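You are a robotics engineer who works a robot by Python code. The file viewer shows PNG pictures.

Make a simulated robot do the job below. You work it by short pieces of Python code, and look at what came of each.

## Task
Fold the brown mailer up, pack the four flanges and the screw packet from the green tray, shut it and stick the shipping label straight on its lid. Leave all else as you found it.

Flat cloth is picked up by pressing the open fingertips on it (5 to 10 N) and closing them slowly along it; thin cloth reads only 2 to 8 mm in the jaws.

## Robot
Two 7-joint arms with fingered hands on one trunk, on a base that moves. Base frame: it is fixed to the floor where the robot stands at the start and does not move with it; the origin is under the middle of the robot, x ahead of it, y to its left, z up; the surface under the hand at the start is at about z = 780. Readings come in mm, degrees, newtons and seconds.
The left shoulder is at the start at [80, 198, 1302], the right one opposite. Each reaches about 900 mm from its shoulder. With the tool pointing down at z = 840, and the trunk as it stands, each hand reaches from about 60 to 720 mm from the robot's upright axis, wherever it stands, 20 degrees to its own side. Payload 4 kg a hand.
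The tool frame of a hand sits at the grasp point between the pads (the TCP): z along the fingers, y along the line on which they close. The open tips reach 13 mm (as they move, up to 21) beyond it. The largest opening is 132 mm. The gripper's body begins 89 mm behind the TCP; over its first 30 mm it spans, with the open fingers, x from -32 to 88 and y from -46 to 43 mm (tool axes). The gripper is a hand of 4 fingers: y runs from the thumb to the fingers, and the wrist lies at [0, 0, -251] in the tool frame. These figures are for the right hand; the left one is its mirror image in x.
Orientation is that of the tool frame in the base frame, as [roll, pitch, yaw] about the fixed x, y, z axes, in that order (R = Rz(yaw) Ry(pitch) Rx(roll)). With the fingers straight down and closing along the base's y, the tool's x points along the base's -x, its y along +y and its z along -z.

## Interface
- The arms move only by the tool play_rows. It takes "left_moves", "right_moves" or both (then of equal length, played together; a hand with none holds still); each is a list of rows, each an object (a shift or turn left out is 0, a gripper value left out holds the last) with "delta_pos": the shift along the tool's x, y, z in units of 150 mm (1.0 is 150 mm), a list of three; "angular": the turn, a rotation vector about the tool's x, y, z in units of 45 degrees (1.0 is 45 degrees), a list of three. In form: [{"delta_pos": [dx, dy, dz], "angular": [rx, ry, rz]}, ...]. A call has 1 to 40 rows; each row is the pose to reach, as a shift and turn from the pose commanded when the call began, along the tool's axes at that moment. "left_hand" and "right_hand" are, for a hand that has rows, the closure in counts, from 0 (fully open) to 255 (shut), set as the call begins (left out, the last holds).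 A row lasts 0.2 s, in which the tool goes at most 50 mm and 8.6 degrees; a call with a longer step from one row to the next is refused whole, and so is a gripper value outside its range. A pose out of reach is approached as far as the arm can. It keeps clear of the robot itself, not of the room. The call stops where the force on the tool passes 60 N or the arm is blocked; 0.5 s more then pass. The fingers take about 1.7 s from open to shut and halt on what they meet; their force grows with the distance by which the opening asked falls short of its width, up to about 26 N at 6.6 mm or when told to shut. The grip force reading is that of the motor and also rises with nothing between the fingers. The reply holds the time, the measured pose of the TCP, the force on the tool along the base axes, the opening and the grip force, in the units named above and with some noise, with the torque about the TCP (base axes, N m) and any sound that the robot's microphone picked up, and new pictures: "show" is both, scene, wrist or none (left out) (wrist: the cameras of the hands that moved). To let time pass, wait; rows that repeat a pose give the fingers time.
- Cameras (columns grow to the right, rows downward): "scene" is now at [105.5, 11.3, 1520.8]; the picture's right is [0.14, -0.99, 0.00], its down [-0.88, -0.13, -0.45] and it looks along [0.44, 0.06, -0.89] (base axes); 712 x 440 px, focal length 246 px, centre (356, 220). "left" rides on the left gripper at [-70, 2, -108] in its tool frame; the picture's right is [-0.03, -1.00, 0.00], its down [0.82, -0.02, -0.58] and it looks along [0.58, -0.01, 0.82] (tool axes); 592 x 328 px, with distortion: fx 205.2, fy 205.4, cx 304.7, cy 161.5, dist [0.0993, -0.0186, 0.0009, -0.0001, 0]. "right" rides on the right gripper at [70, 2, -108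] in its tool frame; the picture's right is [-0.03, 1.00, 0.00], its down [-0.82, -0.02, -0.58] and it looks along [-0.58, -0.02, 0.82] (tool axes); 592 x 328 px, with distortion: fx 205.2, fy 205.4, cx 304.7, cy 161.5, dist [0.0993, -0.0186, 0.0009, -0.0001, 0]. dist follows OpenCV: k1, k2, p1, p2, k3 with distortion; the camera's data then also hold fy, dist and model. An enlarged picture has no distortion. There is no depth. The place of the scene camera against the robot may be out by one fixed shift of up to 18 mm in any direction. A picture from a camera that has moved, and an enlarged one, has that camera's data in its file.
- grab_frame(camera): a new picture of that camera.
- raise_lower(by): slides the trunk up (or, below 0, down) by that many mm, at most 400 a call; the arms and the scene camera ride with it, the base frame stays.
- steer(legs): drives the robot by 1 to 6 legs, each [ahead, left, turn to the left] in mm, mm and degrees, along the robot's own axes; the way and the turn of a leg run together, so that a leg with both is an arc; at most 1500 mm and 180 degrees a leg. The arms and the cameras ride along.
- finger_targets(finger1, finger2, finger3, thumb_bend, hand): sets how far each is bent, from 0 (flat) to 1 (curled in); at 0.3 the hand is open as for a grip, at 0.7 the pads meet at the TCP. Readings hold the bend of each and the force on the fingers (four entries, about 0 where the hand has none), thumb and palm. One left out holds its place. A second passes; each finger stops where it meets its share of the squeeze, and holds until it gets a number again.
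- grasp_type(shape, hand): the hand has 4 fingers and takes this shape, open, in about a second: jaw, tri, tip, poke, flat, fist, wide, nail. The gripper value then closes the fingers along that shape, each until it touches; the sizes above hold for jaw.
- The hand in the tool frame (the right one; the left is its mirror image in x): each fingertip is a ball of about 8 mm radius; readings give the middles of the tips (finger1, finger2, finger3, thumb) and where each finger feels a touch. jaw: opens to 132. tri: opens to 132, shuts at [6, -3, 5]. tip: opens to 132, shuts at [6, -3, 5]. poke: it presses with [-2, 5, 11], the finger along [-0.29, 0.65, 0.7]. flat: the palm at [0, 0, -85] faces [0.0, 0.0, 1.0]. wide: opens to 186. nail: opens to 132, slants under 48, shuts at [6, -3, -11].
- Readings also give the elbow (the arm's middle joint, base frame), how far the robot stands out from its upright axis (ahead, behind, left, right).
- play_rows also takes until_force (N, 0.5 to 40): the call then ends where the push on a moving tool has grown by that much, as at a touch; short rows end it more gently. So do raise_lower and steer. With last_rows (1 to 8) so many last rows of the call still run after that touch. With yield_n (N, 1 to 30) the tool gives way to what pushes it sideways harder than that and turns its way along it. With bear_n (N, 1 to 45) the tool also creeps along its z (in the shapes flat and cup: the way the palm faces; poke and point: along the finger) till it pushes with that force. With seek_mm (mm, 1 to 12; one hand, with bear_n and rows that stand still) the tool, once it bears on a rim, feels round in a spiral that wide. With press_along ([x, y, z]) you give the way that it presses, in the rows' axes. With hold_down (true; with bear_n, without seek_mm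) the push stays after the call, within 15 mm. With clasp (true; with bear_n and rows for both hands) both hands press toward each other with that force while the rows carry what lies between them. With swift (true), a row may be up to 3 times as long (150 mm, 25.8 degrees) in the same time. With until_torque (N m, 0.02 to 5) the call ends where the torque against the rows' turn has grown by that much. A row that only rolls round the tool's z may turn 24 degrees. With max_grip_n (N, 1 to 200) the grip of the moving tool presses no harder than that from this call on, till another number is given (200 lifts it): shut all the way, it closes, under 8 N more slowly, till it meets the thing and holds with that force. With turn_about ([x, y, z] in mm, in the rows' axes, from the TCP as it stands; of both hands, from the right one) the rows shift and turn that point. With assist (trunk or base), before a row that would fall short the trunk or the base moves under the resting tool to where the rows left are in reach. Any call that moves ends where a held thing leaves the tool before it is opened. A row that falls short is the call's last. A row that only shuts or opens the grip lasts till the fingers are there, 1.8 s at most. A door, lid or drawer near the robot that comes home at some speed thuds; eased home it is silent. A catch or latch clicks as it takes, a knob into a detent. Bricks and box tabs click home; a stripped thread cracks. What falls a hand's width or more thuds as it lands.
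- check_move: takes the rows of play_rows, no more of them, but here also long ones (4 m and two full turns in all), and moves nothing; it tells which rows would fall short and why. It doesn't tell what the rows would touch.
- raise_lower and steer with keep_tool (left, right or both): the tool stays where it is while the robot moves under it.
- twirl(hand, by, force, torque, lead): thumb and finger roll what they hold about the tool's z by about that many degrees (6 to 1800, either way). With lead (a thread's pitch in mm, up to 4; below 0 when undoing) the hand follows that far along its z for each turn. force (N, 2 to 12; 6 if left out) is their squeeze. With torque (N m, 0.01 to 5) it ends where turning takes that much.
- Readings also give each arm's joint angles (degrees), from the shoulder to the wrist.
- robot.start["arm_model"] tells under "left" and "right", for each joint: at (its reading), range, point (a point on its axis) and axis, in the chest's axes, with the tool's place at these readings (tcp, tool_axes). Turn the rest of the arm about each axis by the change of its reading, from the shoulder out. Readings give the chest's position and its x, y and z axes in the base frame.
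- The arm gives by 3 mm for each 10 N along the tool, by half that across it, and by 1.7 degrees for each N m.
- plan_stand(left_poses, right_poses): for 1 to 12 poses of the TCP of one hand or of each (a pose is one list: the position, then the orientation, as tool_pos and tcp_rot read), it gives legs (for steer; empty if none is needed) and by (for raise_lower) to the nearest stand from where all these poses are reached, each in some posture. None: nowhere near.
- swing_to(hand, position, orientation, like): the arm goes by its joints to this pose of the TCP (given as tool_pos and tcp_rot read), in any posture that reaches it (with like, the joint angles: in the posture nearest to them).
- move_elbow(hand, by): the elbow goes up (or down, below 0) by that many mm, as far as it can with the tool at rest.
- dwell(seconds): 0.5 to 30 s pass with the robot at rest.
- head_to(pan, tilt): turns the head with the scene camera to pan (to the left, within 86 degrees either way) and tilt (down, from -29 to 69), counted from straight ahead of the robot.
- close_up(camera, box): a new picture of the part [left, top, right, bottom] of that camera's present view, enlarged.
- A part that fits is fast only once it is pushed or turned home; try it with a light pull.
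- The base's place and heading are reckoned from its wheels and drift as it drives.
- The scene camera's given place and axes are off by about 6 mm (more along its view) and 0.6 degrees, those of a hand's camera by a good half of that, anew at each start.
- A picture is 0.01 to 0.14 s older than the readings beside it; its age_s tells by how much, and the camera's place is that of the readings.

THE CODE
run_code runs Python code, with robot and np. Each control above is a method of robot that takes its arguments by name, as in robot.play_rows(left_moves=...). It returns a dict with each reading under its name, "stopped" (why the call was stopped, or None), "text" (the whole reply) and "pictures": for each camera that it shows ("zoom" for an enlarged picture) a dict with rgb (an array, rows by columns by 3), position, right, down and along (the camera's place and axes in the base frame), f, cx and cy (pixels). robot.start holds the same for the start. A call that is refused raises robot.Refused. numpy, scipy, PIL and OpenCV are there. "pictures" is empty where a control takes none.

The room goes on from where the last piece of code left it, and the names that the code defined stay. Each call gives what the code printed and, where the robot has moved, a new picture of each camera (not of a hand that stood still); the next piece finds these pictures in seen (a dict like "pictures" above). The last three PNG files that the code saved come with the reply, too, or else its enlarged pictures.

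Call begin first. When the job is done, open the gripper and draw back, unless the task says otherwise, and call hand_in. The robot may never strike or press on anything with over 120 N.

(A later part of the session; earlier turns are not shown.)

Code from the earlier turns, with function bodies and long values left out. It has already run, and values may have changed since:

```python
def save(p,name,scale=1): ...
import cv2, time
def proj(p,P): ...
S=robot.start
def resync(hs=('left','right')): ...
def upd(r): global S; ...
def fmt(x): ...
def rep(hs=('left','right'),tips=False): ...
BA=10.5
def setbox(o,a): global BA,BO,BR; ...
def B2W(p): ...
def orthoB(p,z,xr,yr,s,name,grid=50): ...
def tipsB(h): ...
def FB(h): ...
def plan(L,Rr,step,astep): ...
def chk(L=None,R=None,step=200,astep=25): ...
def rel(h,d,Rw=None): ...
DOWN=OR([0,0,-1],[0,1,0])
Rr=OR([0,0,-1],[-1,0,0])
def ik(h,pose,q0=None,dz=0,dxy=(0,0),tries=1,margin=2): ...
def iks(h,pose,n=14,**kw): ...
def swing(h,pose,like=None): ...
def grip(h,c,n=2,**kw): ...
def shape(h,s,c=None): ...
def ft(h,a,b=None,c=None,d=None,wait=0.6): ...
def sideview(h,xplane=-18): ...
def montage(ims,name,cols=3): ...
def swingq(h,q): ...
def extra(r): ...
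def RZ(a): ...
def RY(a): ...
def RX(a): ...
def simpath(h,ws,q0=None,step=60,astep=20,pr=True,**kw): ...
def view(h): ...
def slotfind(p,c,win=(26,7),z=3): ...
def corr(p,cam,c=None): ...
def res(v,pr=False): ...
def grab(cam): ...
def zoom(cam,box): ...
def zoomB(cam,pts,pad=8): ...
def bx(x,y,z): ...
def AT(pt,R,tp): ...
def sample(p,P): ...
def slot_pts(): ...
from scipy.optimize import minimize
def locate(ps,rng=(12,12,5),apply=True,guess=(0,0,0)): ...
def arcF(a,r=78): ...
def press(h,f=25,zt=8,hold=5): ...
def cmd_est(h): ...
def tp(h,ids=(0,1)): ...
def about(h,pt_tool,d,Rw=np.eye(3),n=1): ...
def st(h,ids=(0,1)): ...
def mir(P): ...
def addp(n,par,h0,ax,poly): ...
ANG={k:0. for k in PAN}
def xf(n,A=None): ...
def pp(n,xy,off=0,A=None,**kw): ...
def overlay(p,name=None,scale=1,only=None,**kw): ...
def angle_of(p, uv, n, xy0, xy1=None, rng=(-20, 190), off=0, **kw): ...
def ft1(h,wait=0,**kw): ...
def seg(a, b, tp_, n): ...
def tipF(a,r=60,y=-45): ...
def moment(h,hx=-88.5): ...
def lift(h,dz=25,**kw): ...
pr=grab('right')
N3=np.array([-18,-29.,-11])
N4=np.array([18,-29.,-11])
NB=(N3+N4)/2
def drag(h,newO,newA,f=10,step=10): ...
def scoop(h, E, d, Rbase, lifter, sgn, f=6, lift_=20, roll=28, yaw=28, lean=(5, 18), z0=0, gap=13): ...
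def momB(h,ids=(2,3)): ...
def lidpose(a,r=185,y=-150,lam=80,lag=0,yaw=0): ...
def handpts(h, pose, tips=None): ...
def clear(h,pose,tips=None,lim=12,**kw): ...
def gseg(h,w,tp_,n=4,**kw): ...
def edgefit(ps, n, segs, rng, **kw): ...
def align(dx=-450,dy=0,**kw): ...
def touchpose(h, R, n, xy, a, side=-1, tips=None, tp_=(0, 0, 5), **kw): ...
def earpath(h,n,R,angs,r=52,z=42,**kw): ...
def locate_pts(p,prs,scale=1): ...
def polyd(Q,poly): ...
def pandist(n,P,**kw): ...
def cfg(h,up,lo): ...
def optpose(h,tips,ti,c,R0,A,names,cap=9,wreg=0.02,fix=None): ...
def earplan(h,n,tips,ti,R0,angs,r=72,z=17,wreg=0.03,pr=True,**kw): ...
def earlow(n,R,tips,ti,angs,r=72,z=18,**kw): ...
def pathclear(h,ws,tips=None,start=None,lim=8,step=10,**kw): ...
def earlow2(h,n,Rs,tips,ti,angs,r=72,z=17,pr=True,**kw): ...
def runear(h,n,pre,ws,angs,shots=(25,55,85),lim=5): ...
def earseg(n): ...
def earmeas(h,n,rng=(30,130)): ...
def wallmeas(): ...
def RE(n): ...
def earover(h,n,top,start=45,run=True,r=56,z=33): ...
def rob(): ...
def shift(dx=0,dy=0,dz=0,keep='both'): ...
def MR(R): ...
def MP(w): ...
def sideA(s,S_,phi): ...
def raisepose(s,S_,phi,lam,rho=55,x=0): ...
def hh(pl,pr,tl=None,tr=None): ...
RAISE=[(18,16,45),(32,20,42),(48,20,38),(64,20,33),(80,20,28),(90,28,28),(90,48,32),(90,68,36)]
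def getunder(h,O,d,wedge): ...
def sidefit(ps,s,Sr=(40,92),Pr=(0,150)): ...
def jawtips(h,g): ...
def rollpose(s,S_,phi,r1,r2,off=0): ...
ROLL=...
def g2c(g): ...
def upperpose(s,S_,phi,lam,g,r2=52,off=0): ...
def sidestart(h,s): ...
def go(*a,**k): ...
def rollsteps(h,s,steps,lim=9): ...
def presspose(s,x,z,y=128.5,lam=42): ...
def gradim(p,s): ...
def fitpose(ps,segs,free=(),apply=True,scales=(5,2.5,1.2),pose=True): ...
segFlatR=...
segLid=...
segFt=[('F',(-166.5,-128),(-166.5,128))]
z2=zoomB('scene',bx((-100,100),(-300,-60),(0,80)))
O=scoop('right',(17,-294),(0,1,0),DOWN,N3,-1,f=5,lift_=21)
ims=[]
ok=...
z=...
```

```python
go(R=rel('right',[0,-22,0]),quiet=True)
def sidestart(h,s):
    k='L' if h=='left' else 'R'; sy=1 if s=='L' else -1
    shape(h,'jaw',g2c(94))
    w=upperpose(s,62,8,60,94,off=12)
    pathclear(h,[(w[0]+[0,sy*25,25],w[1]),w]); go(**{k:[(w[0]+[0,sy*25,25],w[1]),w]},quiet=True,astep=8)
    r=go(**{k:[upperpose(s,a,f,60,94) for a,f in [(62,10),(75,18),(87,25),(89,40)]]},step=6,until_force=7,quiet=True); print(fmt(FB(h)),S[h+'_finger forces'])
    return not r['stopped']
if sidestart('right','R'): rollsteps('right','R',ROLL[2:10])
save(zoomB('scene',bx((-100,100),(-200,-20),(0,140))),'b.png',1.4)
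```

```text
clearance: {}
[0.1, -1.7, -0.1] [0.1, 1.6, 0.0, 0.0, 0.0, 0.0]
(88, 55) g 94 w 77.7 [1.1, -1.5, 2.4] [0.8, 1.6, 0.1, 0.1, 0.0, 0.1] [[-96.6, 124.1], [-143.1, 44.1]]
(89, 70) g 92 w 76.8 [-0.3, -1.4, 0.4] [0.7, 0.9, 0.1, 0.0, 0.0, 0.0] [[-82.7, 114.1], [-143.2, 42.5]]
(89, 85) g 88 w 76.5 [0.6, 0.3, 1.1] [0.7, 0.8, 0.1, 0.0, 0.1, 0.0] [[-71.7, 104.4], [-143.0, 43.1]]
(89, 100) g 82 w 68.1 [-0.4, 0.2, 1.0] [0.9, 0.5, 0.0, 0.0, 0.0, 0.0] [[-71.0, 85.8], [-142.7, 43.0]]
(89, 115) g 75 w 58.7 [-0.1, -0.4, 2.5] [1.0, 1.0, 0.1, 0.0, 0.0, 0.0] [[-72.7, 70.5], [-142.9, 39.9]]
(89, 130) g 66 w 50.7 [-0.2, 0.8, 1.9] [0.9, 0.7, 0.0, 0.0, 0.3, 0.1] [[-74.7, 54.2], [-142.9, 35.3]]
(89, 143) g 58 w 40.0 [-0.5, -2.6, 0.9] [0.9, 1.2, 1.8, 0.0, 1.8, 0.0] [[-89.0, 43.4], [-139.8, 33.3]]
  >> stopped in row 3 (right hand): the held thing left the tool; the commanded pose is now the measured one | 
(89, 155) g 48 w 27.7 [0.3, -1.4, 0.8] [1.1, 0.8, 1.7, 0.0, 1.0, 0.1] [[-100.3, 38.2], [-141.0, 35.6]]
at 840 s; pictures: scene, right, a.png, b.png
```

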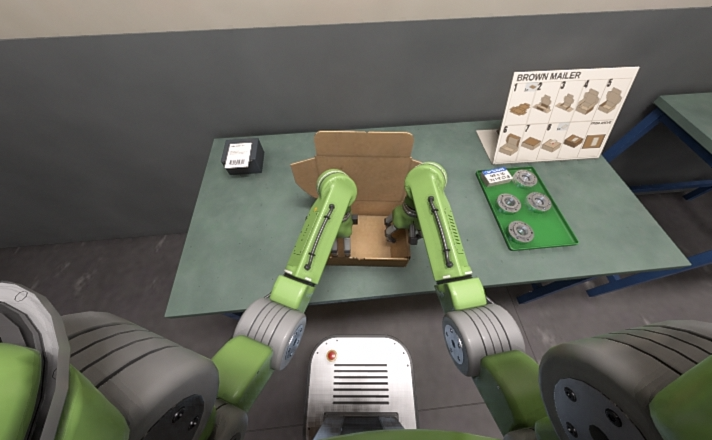

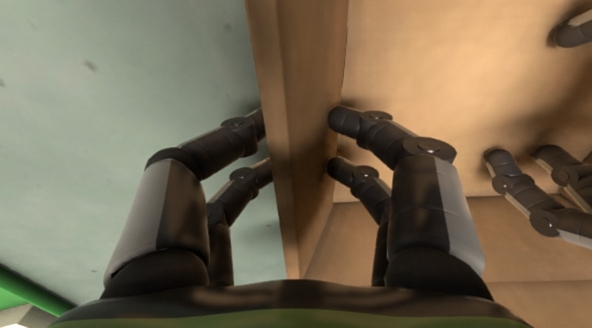

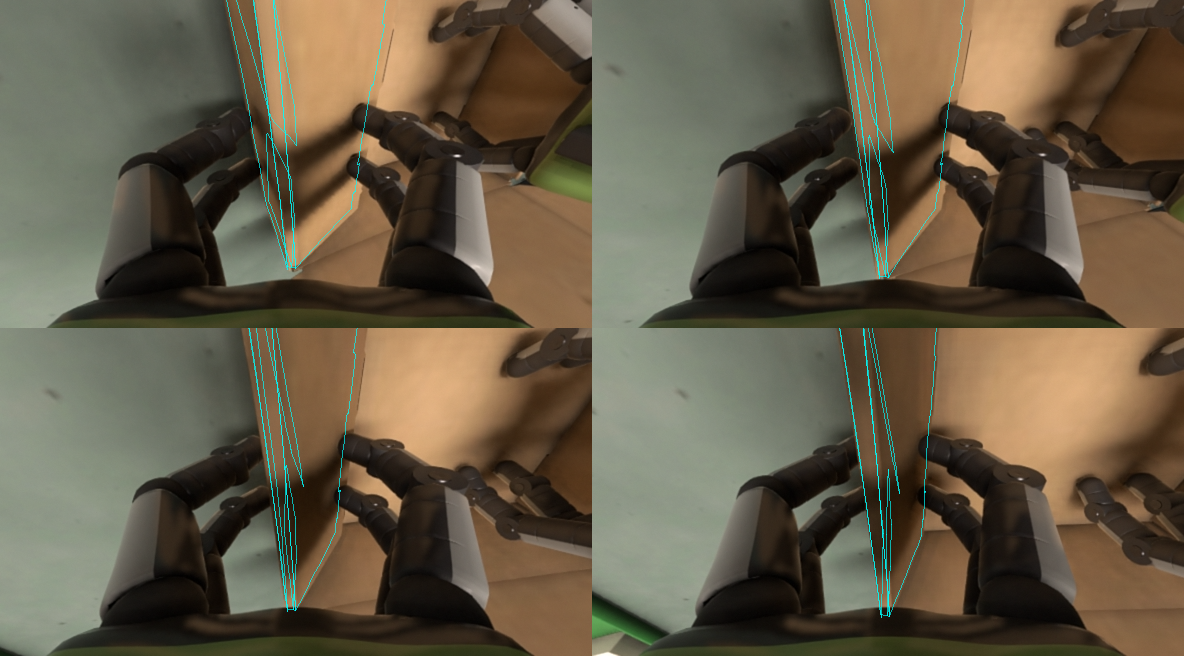

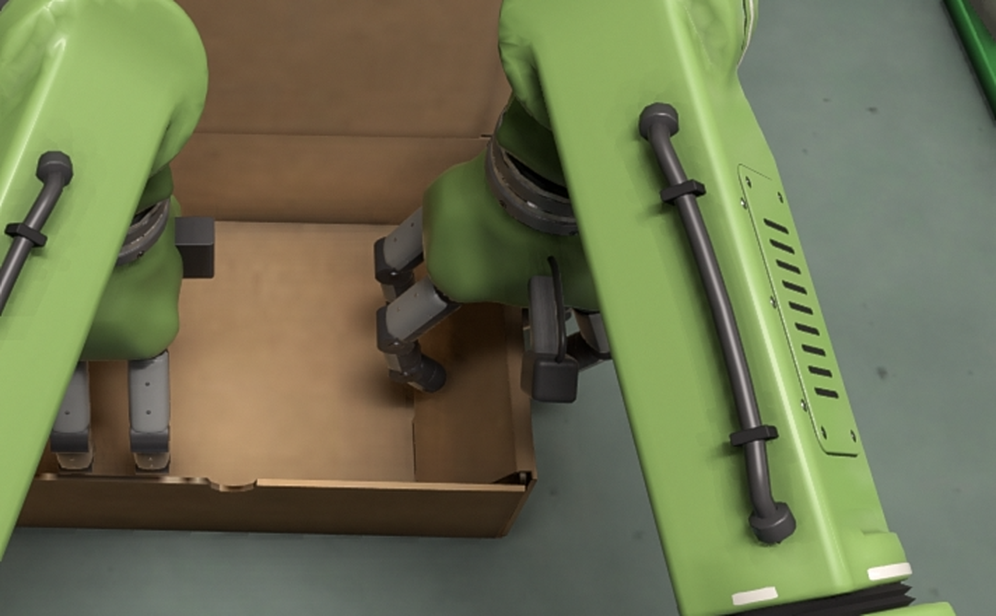

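```python
_rollpose=rollpose
def rollpose(s,*a,**k):
    w,g=_rollpose(s,*a,**k); c=w[0]+w[1]@np.array([0,0,5.])
    return AT(c+[-40,0,2],RY(-12)@w[1],(0,0,5)),g
for k in range(3):
    r=gseg('right',rollpose('R',*ROLL[9])[0],(0,0,5),8,until_force=9)
    if not (r['stopped'] and 'held' in r['stopped']): break
rep(['right'],True)
rollsteps('right','R',ROLL[10:],lim=12)
grip('right',226,3); print(S['right_fingertips'],S['right_finger forces'],fmt(FB('right')))
a=zoom('left',[220,255,390,300]); save(a,'b.png',1.5)
```

```text
>> stopped in row 8 (right hand): the held thing left the tool; the commanded pose is now the measured one | 
right: box [-39.2, -119.5, 42.0] F [0.9, 1.2, 0.7] z [0.21, 0.06, -0.98] y [-0.01, 1.0, 0.05] w 31.5 ff [1.8, 0.0, 0.0, 0.1, 0.0, 0.1]
   tips [[-56.2, -96.2, 34.3], [-21.4, -95.0, 42.2], [-20.6, -143.3, 39.2], [-55.0, -143.3, 31.6]] J [-14.0, -46.2, 71.9, 79.1, 37.3, -113.4, -37.5] elb [-383.1, -213.2, 243.2]
  >> None | heard: click, click, click, click
(89, 165) g 39 w 26.5 [-0.2, -1.7, 0.2] [0.0, 0.0, 1.0, 0.0, 0.1, 0.0] [[-106.4, 30.8], [-142.5, 32.3]]
  >> stopped in row 3 (right hand): the held thing left the tool; the commanded pose is now the measured one | 
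(89, 173) g 32 w 17.5 [0.3, -2.4, 0.1] [0.0, 0.0, 1.2, 0.0, 0.8, 0.0] [[-114.8, 28.6], [-140.7, 30.2]]
  >> stopped in row 3 (right hand): the held thing left the tool; the commanded pose is now the measured one | 
(90, 180) g 26 w 10.7 [-0.8, -0.2, -0.9] [3.9, 4.7, 4.2, 0.0, 4.6, 0.2] [[-118.8, 28.1], [-139.1, 29.4]]
[[17.5, 12.2, 4.7], [-18.3, 11.7, 4.2], [-17.7, -13.7, 4.0], [18.3, -12.8, 4.2]] [0.2, 0.1, 0.1, 0.0, 0.2, 0.0] [-0.3, -0.5, 1.0]
at 856 s; pictures: scene, right, a.png, b.png
```

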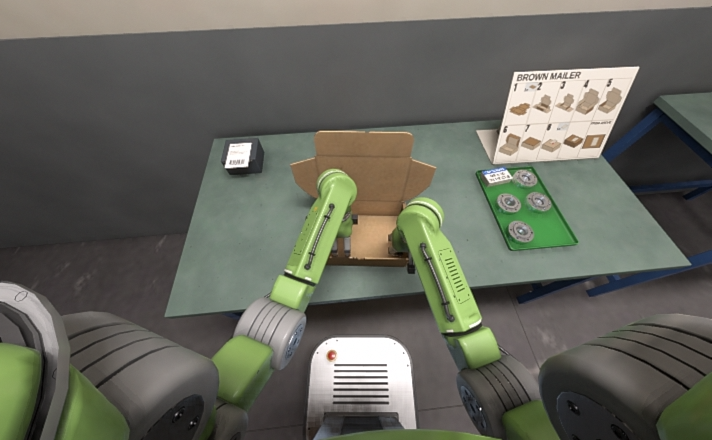

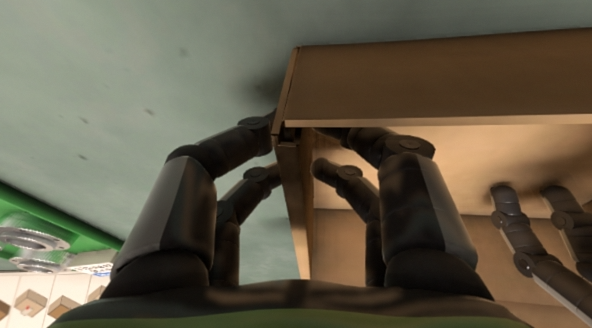

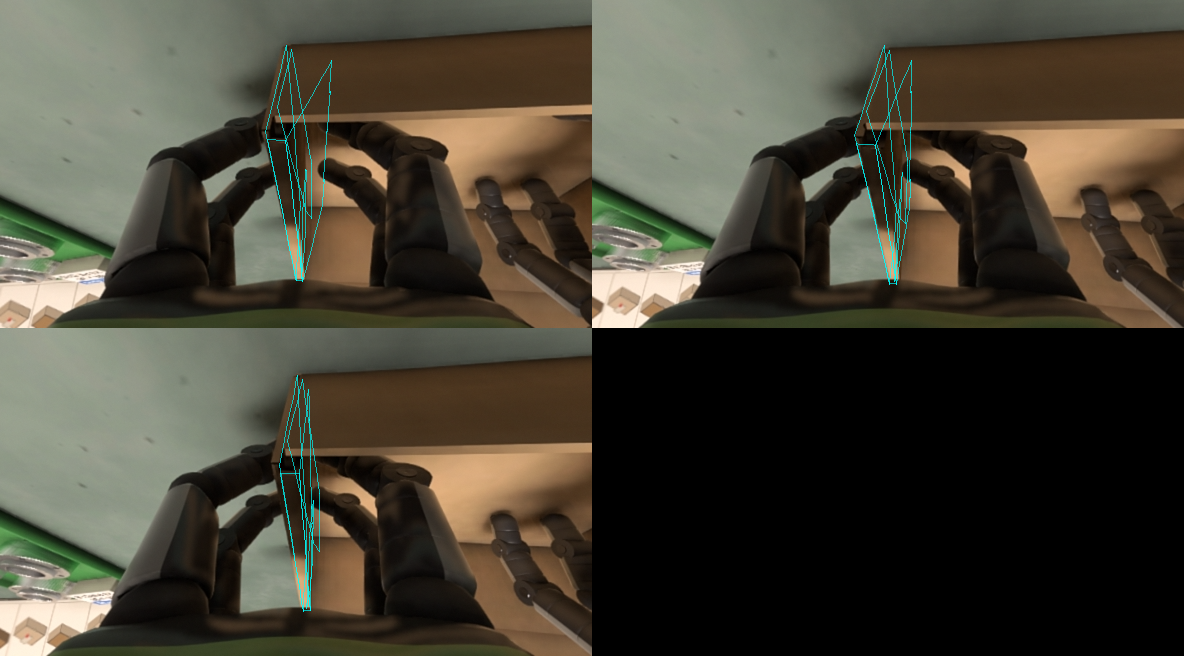

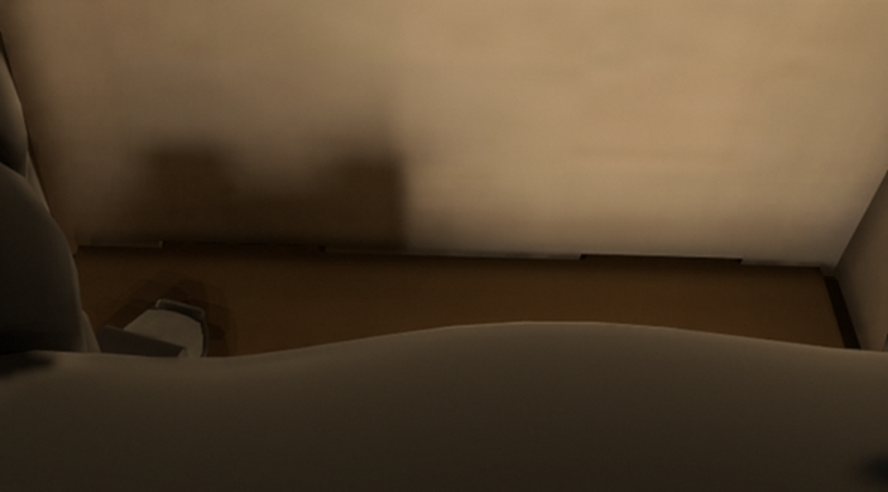

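```python
grip('right',160,3)
go(R=[rel('right',[15,0,20]),([-5,-130,110],DOWN)],step=15,quiet=True); print(extra(S))
ANG.update(SR=90,TR=90,IR=90,eBR=90,eFR=90)
Rq=RX(25)@DOWN
go(R=AT([0,-129,108],Rq,(0,8.5,5)) ,rh=250,hold=3,quiet=True)
# V between the two fingertip rows sits on the roll when upright
go(R=AT([0,-129.5,104],DOWN,(0,0,5)),hold=1,quiet=True)
go(R=AT([0,-129.5,80],DOWN,(0,0,5)),step=1.5,until_force=5)
for k in range(4):
    r=go(R=rel('right',[0,0,-1.5]),step=1,hold=2,quiet=True); print(fmt(tipsB('right')[3]),fmt(FB('right')),S['right_finger forces'],S['right_grip_width'])
    if FB('right')[2]>15: break
go(R=rel('right',[0,0,35]),step=8,quiet=True)
lift('left',22)
go(L=[([-5,58,125],Rr),([-10,250,140],Rr)],R=[([0,-135,130],DOWN),([-10,-250,140],Rr)],astep=8,quiet=True,hold=1)
z=zoomB('scene',bx((-100,120),(-200,200),(0,330))); z2=zoomB('scene',bx((-100,100),(-140,140),(0,90)))
overlay(z,'a.png',1.3); save(z2,'b.png',1.6)
```

```text
>> touch row 16 
right: box [-0.8, -128.4, 90.6] F [-0.2, 1.2, 1.2] z [0.0, -0.0, -1.0] y [0.0, 1.0, -0.0] w 2.6 ff [0.3, 0.3, 1.0, 0.0, 0.5, 0.0]
[-18.0, -139.1, 84.5] [-0.3, -0.7, 4.3] [0.6, 0.5, 1.8, 0.1, 1.5, 0.1] 2.5
[-18.1, -135.5, 85.6] [0.1, -0.4, 5.7] [3.3, 2.6, 4.5, 0.1, 3.3, 0.0] 3.9
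[-18.1, -135.8, 86.7] [-0.5, -0.0, 10.2] [0.0, 2.0, 3.5, 0.0, 6.0, 0.0] 3.8
[-16.7, -134.7, 86.0] [-2.3, -0.2, 11.7] [0.0, 4.7, 6.0, 0.0, 7.4, 0.0] 3.9
  >> stopped in row 4 (right hand): the held thing left the tool; the commanded pose is now the measured one | 
  (resync left 7.8 0.4 )
at 880 s; pictures: scene, right, left, a.png, b.png
```

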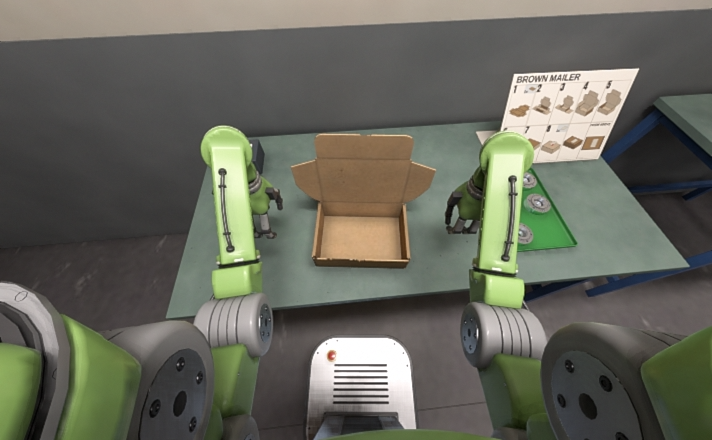

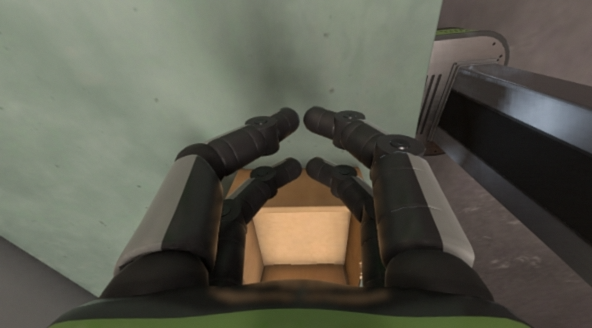

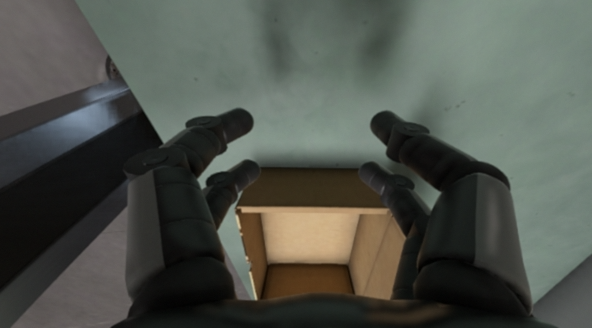

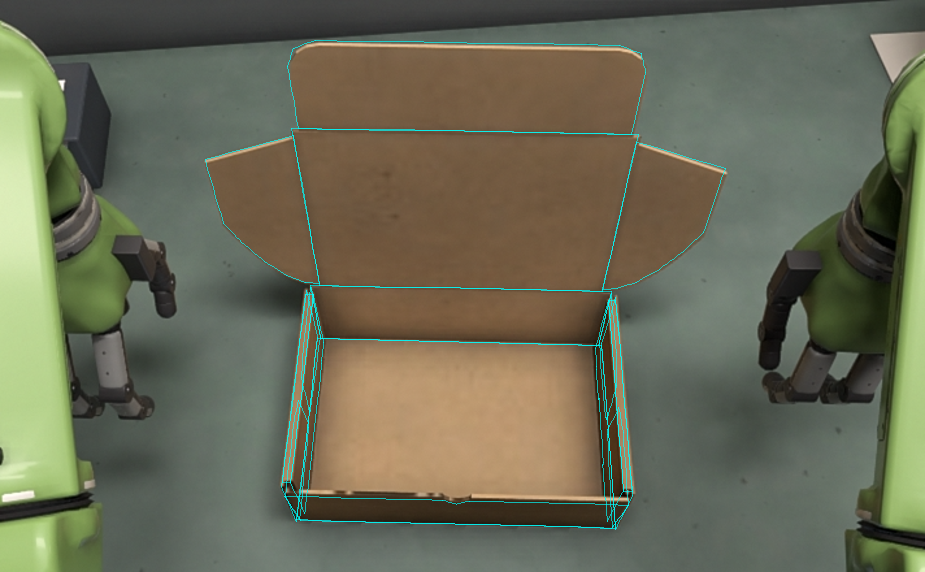

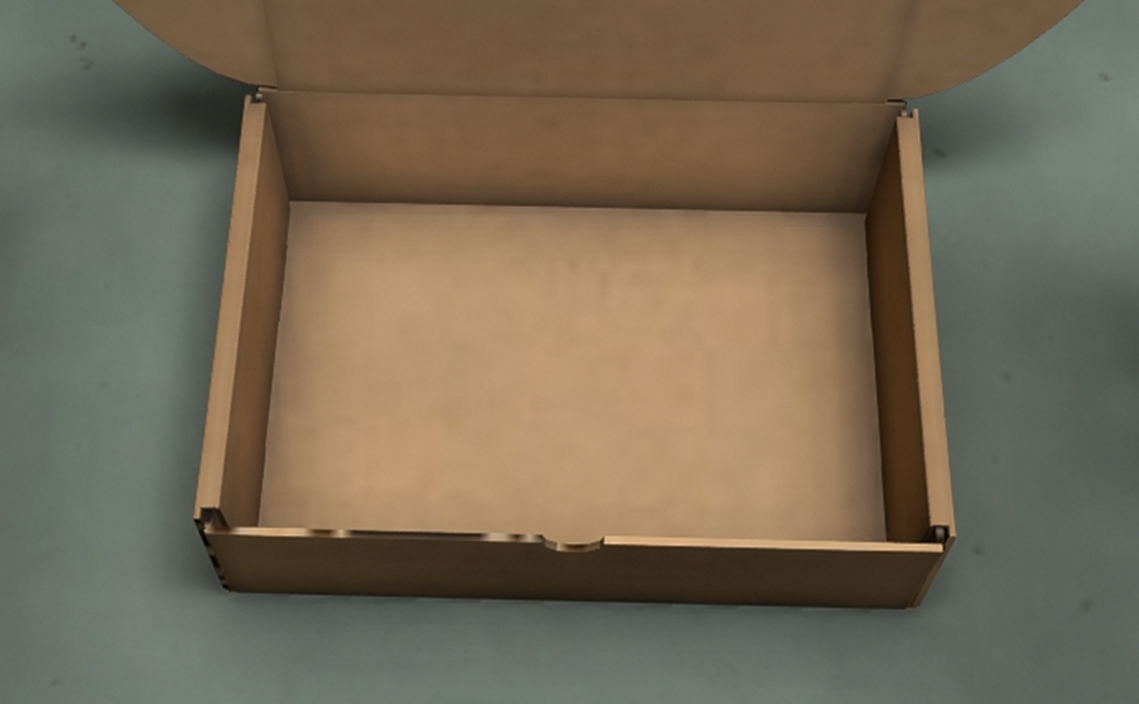

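```python
segBox=[('TL',(-86,211.5),(86,211.5),-1.5),('TR',(-86,-211.5),(86,-211.5),-1.5),('TL',(-86,218),(86,218),-1.5),('TR',(-86,-218),(86,-218),-1.5),('F',(-88.5,-128),(-88.5,128),-1.5),('floor',(87,-122),(87,122),1.5),('floor',(-70,125),(85,125),1.5),('floor',(-70,-125),(85,-125),1.5)]
segTop=[('floor',(-86,134.5),(86,134.5),80),('floor',(-86,-134.5),(86,-134.5),80),('floor',(-86,125),(86,125),80),('floor',(-86,-125),(86,-125),80),('floor',(-90,-128),(-90,128),-1.5),('floor',(87,-122),(87,122),1.5),('floor',(-70,125),(85,125),1.5),('floor',(-70,-125),(85,-125),1.5)]
fitpose([z2,z],segTop,scales=(2.5,1.2)); fitpose([z,z2],segLid+segFt,free=('B','F'),pose=False,scales=(2.5,1.2))
go(L=([-90,420,170],Rr),R=([-40,-330,175],DOWN),rh=0,astep=8,quiet=True)
r=upd(robot.steer(legs=[[45,-200,0]])); resync(); print(rob(),extra(r))
upd(robot.head_to(pan=-8,tilt=60)); upd(robot.dwell(seconds=.5))
go(R=([-40,-430,175],DOWN),quiet=True,hold=2)
zt=zoomB('scene',bx((-50,340),(-720,-440),(0,40))); pr=grab('right')
orthoB(zt,25,(-60,360),(-760,-420),2.6,'a.png',grid=20); save(pr,'b.png',2)
```

```text
fit [ 1.4 -0.6  0.1] {} 23.5
fit [0. 0. 0.] {'B': np.float64(85.8), 'F': np.float64(84.6)} 13.45
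  >> None | right hand out of reach, approached as far as the arm can: row 12 (row 12: joint 3, 6 at its end (1 is at the shoulder); short by 5.0 mm and 4.0 degrees)
Traceback (most recent call last):
  File "code96", line 5, in <module>
    go(L=([-90,420,170],Rr),R=([-40,-330,175],DOWN),rh=0,astep=8,quiet=True)
    ~~^^^^^^^^^^^^^^^^^^^^^^^^^^^^^^^^^^^^^^^^^^^^^^^^^^^^^^^^^^^^^^^^^^^^^^
  File "code82", line 5, in go
    if 'out of reach' in extra(r): raise RuntimeError('out of reach')
                                   ^^^^^^^^^^^^^^^^^^^^^^^^^^^^^^^^^^
RuntimeError: out of reach
at 883 s; pictures: scene, right, left
```

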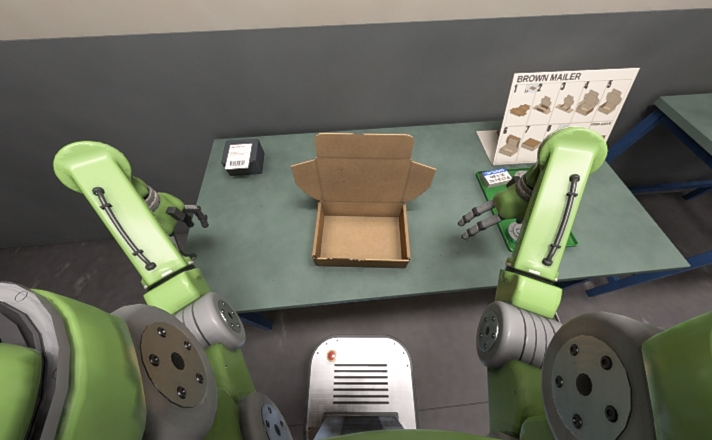

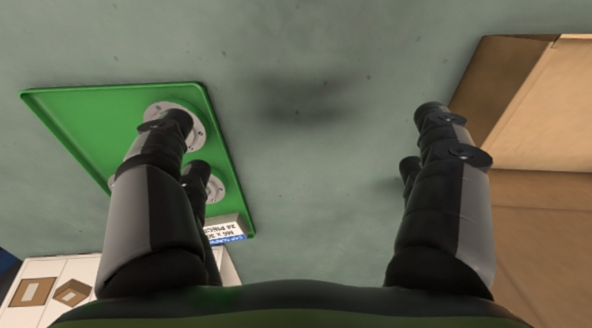

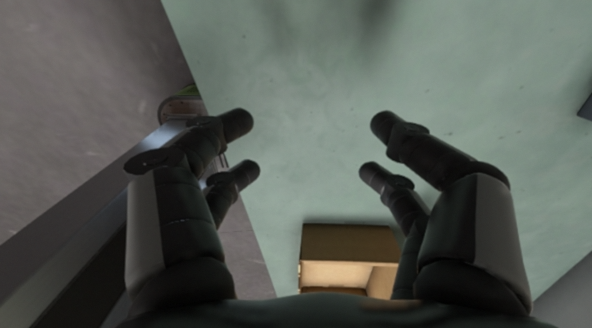

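```python
go(R=([-40,-330,150],DOWN),quiet=True)
r=upd(robot.raise_lower(by=30)); r=upd(robot.steer(legs=[[45,-200,0]])); resync(); print(rob(),extra(r)); rep()
upd(robot.head_to(pan=-8,tilt=60)); upd(robot.dwell(seconds=.5))
go(R=([-40,-300,160],DOWN),quiet=True,hold=2)
zt=zoomB('scene',bx((-50,340),(-720,-440),(0,40)))
go(R=([60,-570,160],DOWN),quiet=True,hold=3); pr=grab('right')
orthoB(zt,25,(-60,360),(-760,-420),2.6,'a.png',grid=20); save(pr,'b.png',2); save(zt,'c.png',1.6)
```

```text
([-401.9, -216.6], np.float64(1.4), 1309) 
left: box [-41.1, 216.7, 201.2] F [-0.0, -1.2, 1.2] z [-0.01, -0.0, -1.0] y [-1.0, -0.0, 0.01] w 70.1 ff [0.1, 0.0, 0.0, 0.0, 0.0, 0.0]
right: box [11.7, -532.2, 178.7] F [0.3, 0.4, -0.4] z [0.0, 0.0, -1.0] y [-0.0, 1.0, 0.0] w 132.1 ff [0.0, 0.0, 0.0, 0.1, 0.0, 0.0]
  >> None | right hand out of reach, approached as far as the arm can: row 2 (row 2: the arm would meet the robot's body; short by 10.0 mm and 0.0 degrees)
Traceback (most recent call last):
  File "code97", line 5, in <module>
    go(R=([-40,-300,160],DOWN),quiet=True,hold=2)
    ~~^^^^^^^^^^^^^^^^^^^^^^^^^^^^^^^^^^^^^^^^^^^
  File "code82", line 5, in go
    if 'out of reach' in extra(r): raise RuntimeError('out of reach')
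                                   ^^^^^^^^^^^^^^^^^^^^^^^^^^^^^^^^^^
RuntimeError: out of reach
at 890 s; pictures: scene, right, left
```

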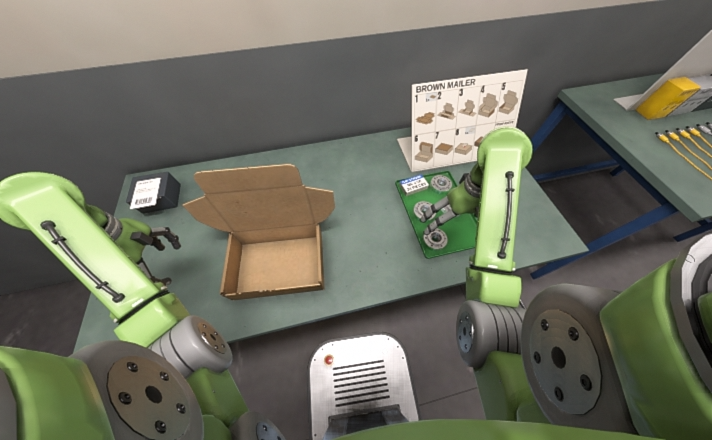

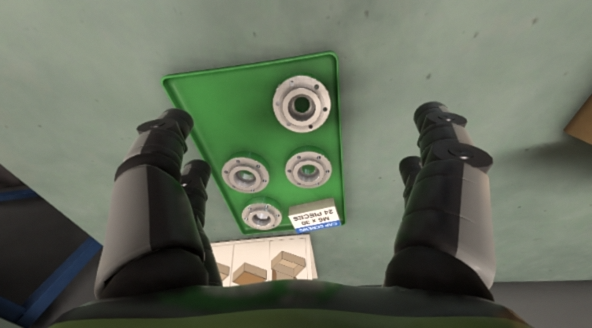

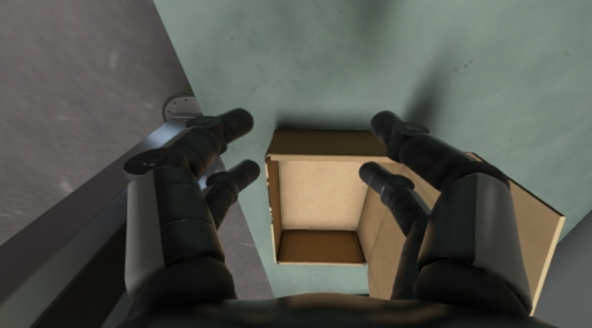

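```python
import inspect
rep('both' if False else ('left','right'))
print(rob())
ps=grab('scene'); pr=grab('right'); pl=grab('left')
```

```text
left: box [-42.0, 217.8, 200.5] F [-0.2, -0.2, 0.2] z [-0.01, -0.0, -1.0] y [-1.0, -0.01, 0.01] w 70.1 ff [0.1, 0.0, 0.0, 0.1, 0.1, 0.0]
right: box [2.8, -495.1, 175.5] F [-0.6, 0.2, 0.0] z [0.0, 0.0, -1.0] y [-0.0, 1.0, 0.0] w 132.1 ff [0.0, 0.1, 0.1, 0.0, 0.0, 0.0]
([-401.9, -216.5], np.float64(1.4), 1309)
at 890 s; pictures: none, as the robot has not moved
```

```python
save(ps,'a_scene.png',2); save(pr,'a_right.png',2); save(pl,'a_left.png',2)
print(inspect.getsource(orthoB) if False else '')
print(pr['position'],pr['along'],ps['position'])
```

```text
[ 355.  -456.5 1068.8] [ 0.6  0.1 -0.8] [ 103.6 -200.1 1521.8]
at 890 s; pictures: a_scene.png, a_right.png, a_left.png
```

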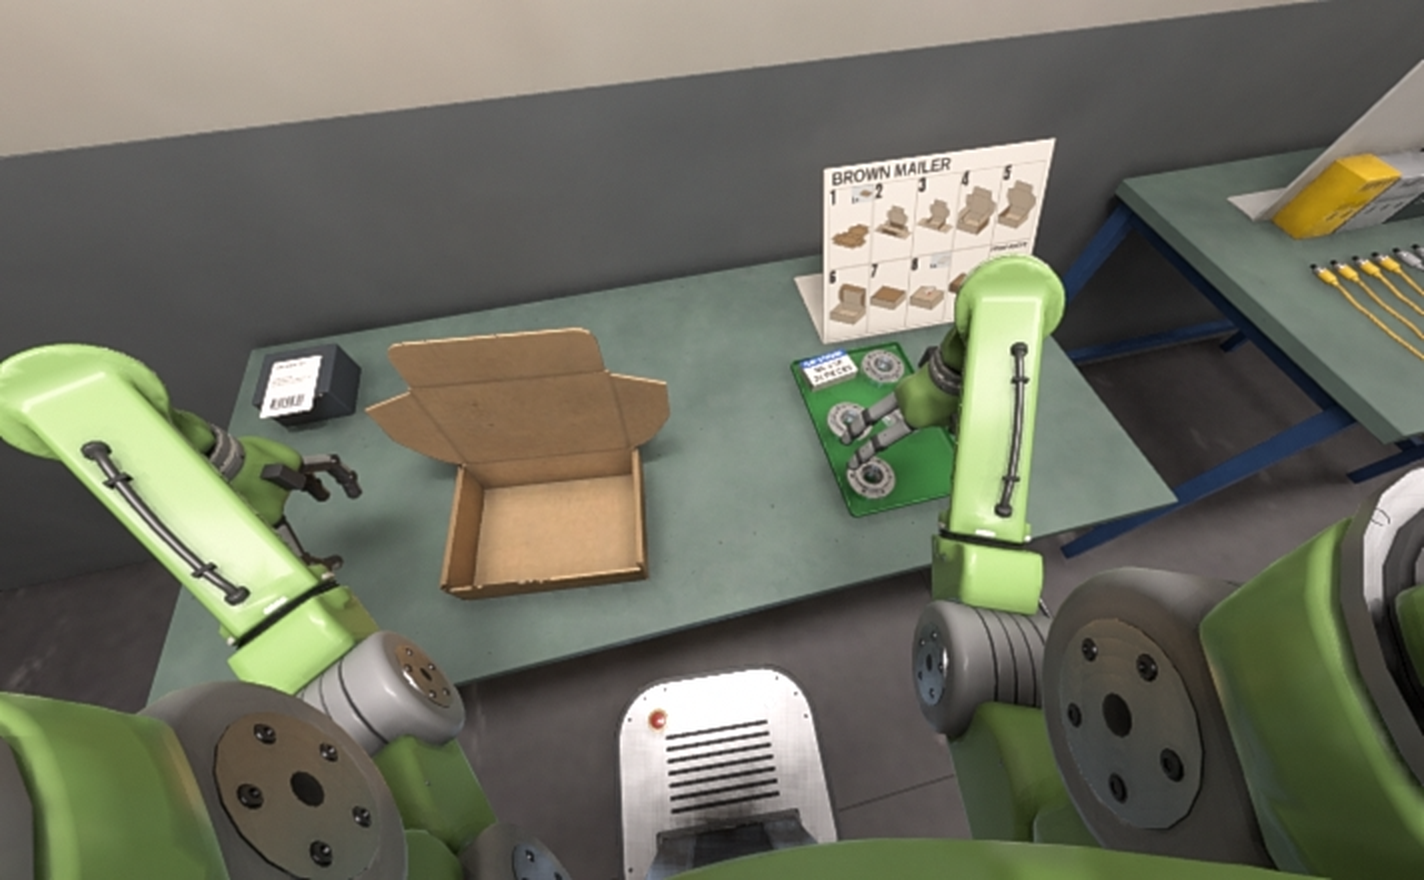

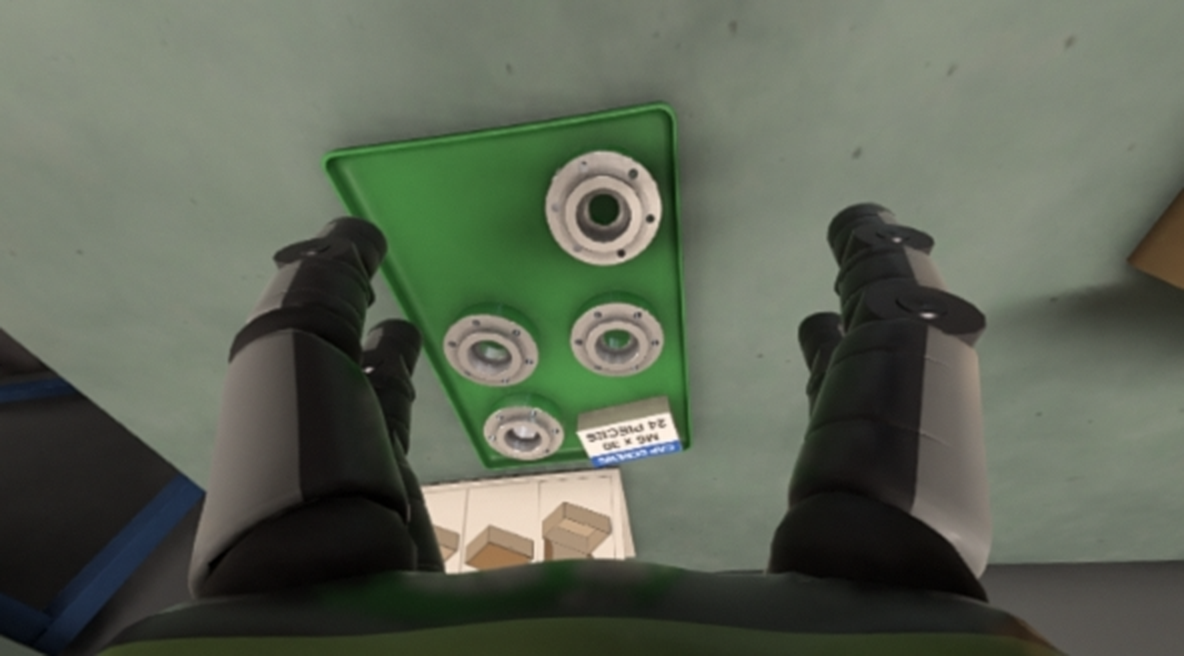

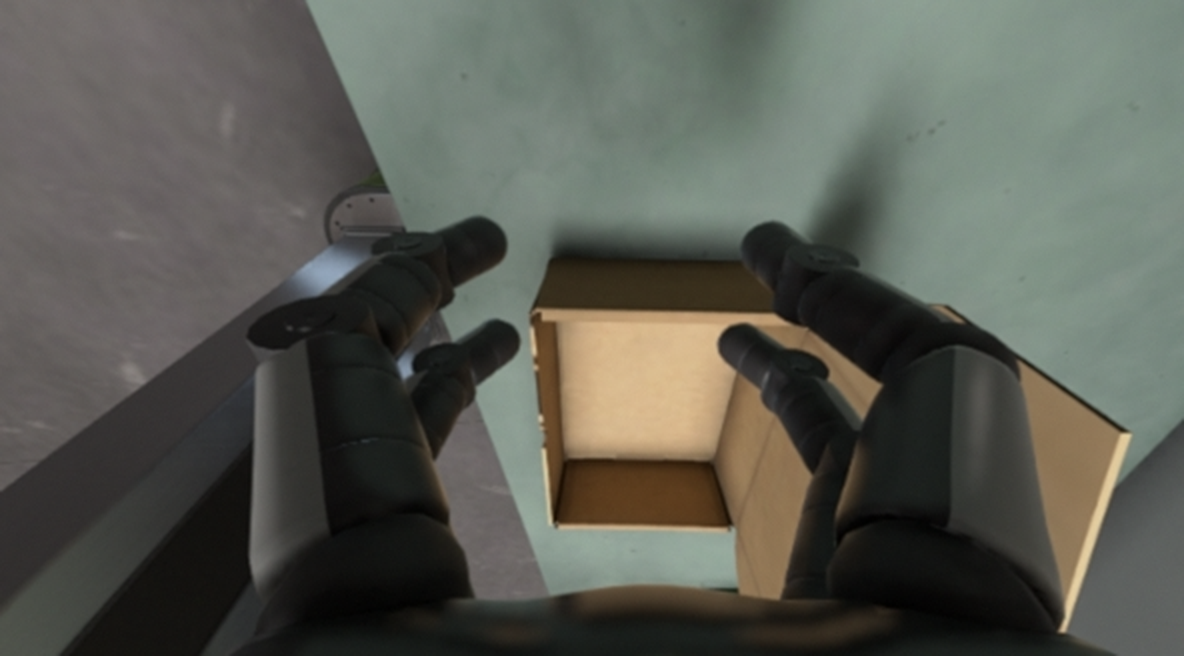

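```python
z1=zoom('right',[260,65,345,145]); z2=zoom('right',[210,140,350,240]); z3=zoom('scene',[385,165,485,265])
save(z1,'z1.png'); save(z2,'z2.png'); save(z3,'z3.png')
print(z1['rgb'].shape,z2['rgb'].shape,z3['rgb'].shape)
T1=dict(pr=pr,z1=z1,z2=z2,z3=z3)
```

```text
(328, 592, 3) (328, 592, 3) (440, 712, 3)
at 890 s; pictures: z1.png, z2.png, z3.png
```

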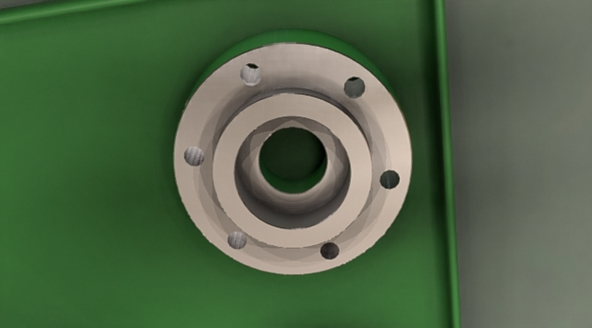

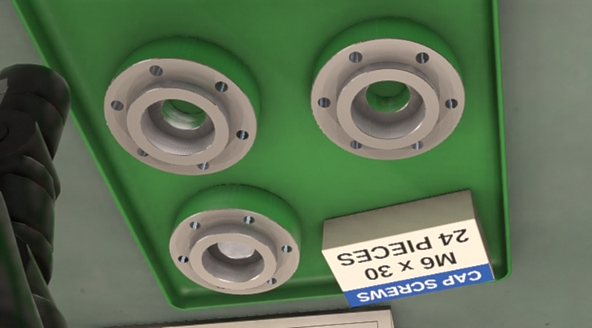

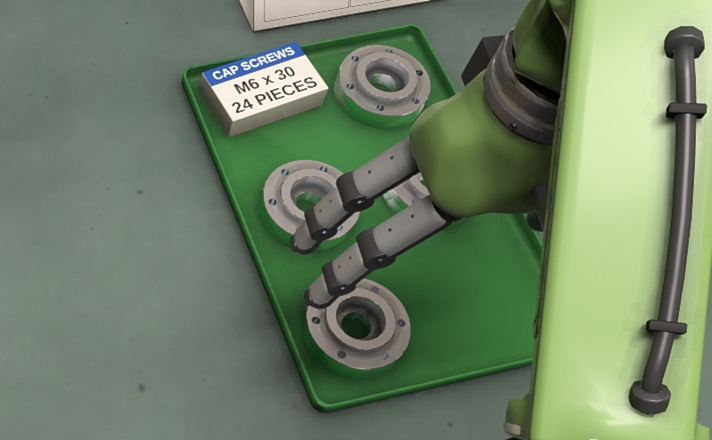

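```python
resync()
print(chk(R=[(np.array([110,-600,170.]),DOWN)]))
go(R=[(np.array([110,-600,170.]),DOWN)])
pr2=grab('right'); save(pr2,'a_right.png',2)
```

```text
every row is in reach
right fingertips at the last pose, as now bent (base frame): [[518.0, -469.0, 945.0], [554.0, -465.0, 946.0], [571.0, -612.0, 944.0], [535.0, -616.0, 944.0]]
{'stopped': None, 'text': 'every row is in reach\nright fingertips at the last pose, as now bent (base frame): [[518.0, -469.0, 945.0], [554.0, -465.0, 946.0], [571.0, -612.0, 944.0], [535.0, -616.0, 944.0]]', 'every row is in reach': '', 'right fingertips at the last pose, as now bent (base frame)': [[518.0, -469.0, 945.0], [554.0, -465.0, 946.0], [571.0, -612.0, 944.0], [535.0, -616.0, 944.0]], 'pictures': {}}
right: box [110.0, -599.9, 170.1] F [1.1, 0.1, -0.5] z [0.0, 0.0, -1.0] y [-0.0, 1.0, 0.0] w 132.1 ff [0.1, 0.1, 0.1, 0.1, 0.0, 0.1]
at 893 s; pictures: scene, right, a_right.png
```

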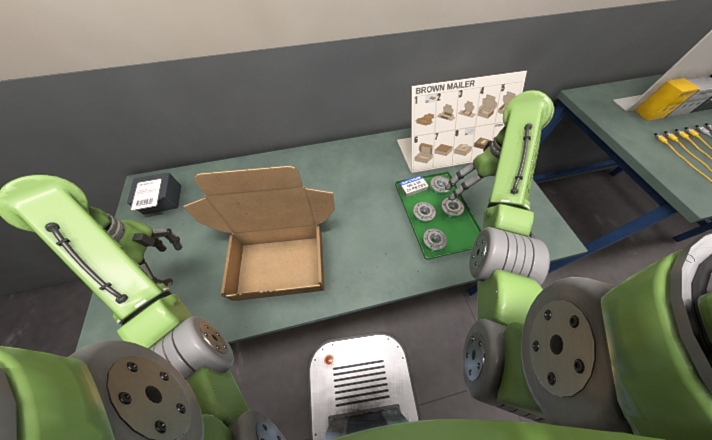

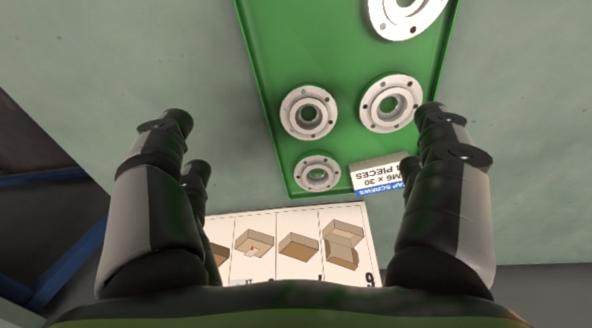

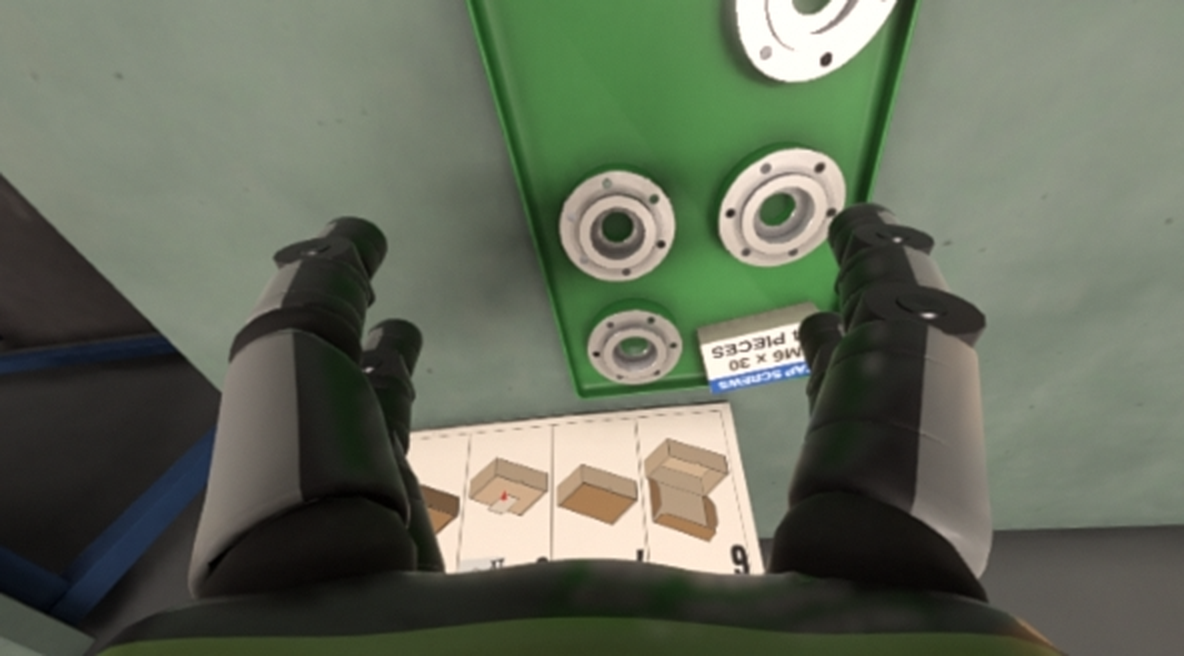

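```python
z4=zoom('right',[265,65,435,205]); z5=zoom('right',[265,135,405,215])
z6=zoom('scene',[385,165,485,265])
save(z4,'z4.png',2); save(z2,'z2.png',2); save(z5,'z5.png',2)
```

```text
at 893 s; pictures: z4.png, z2.png, z5.png
```

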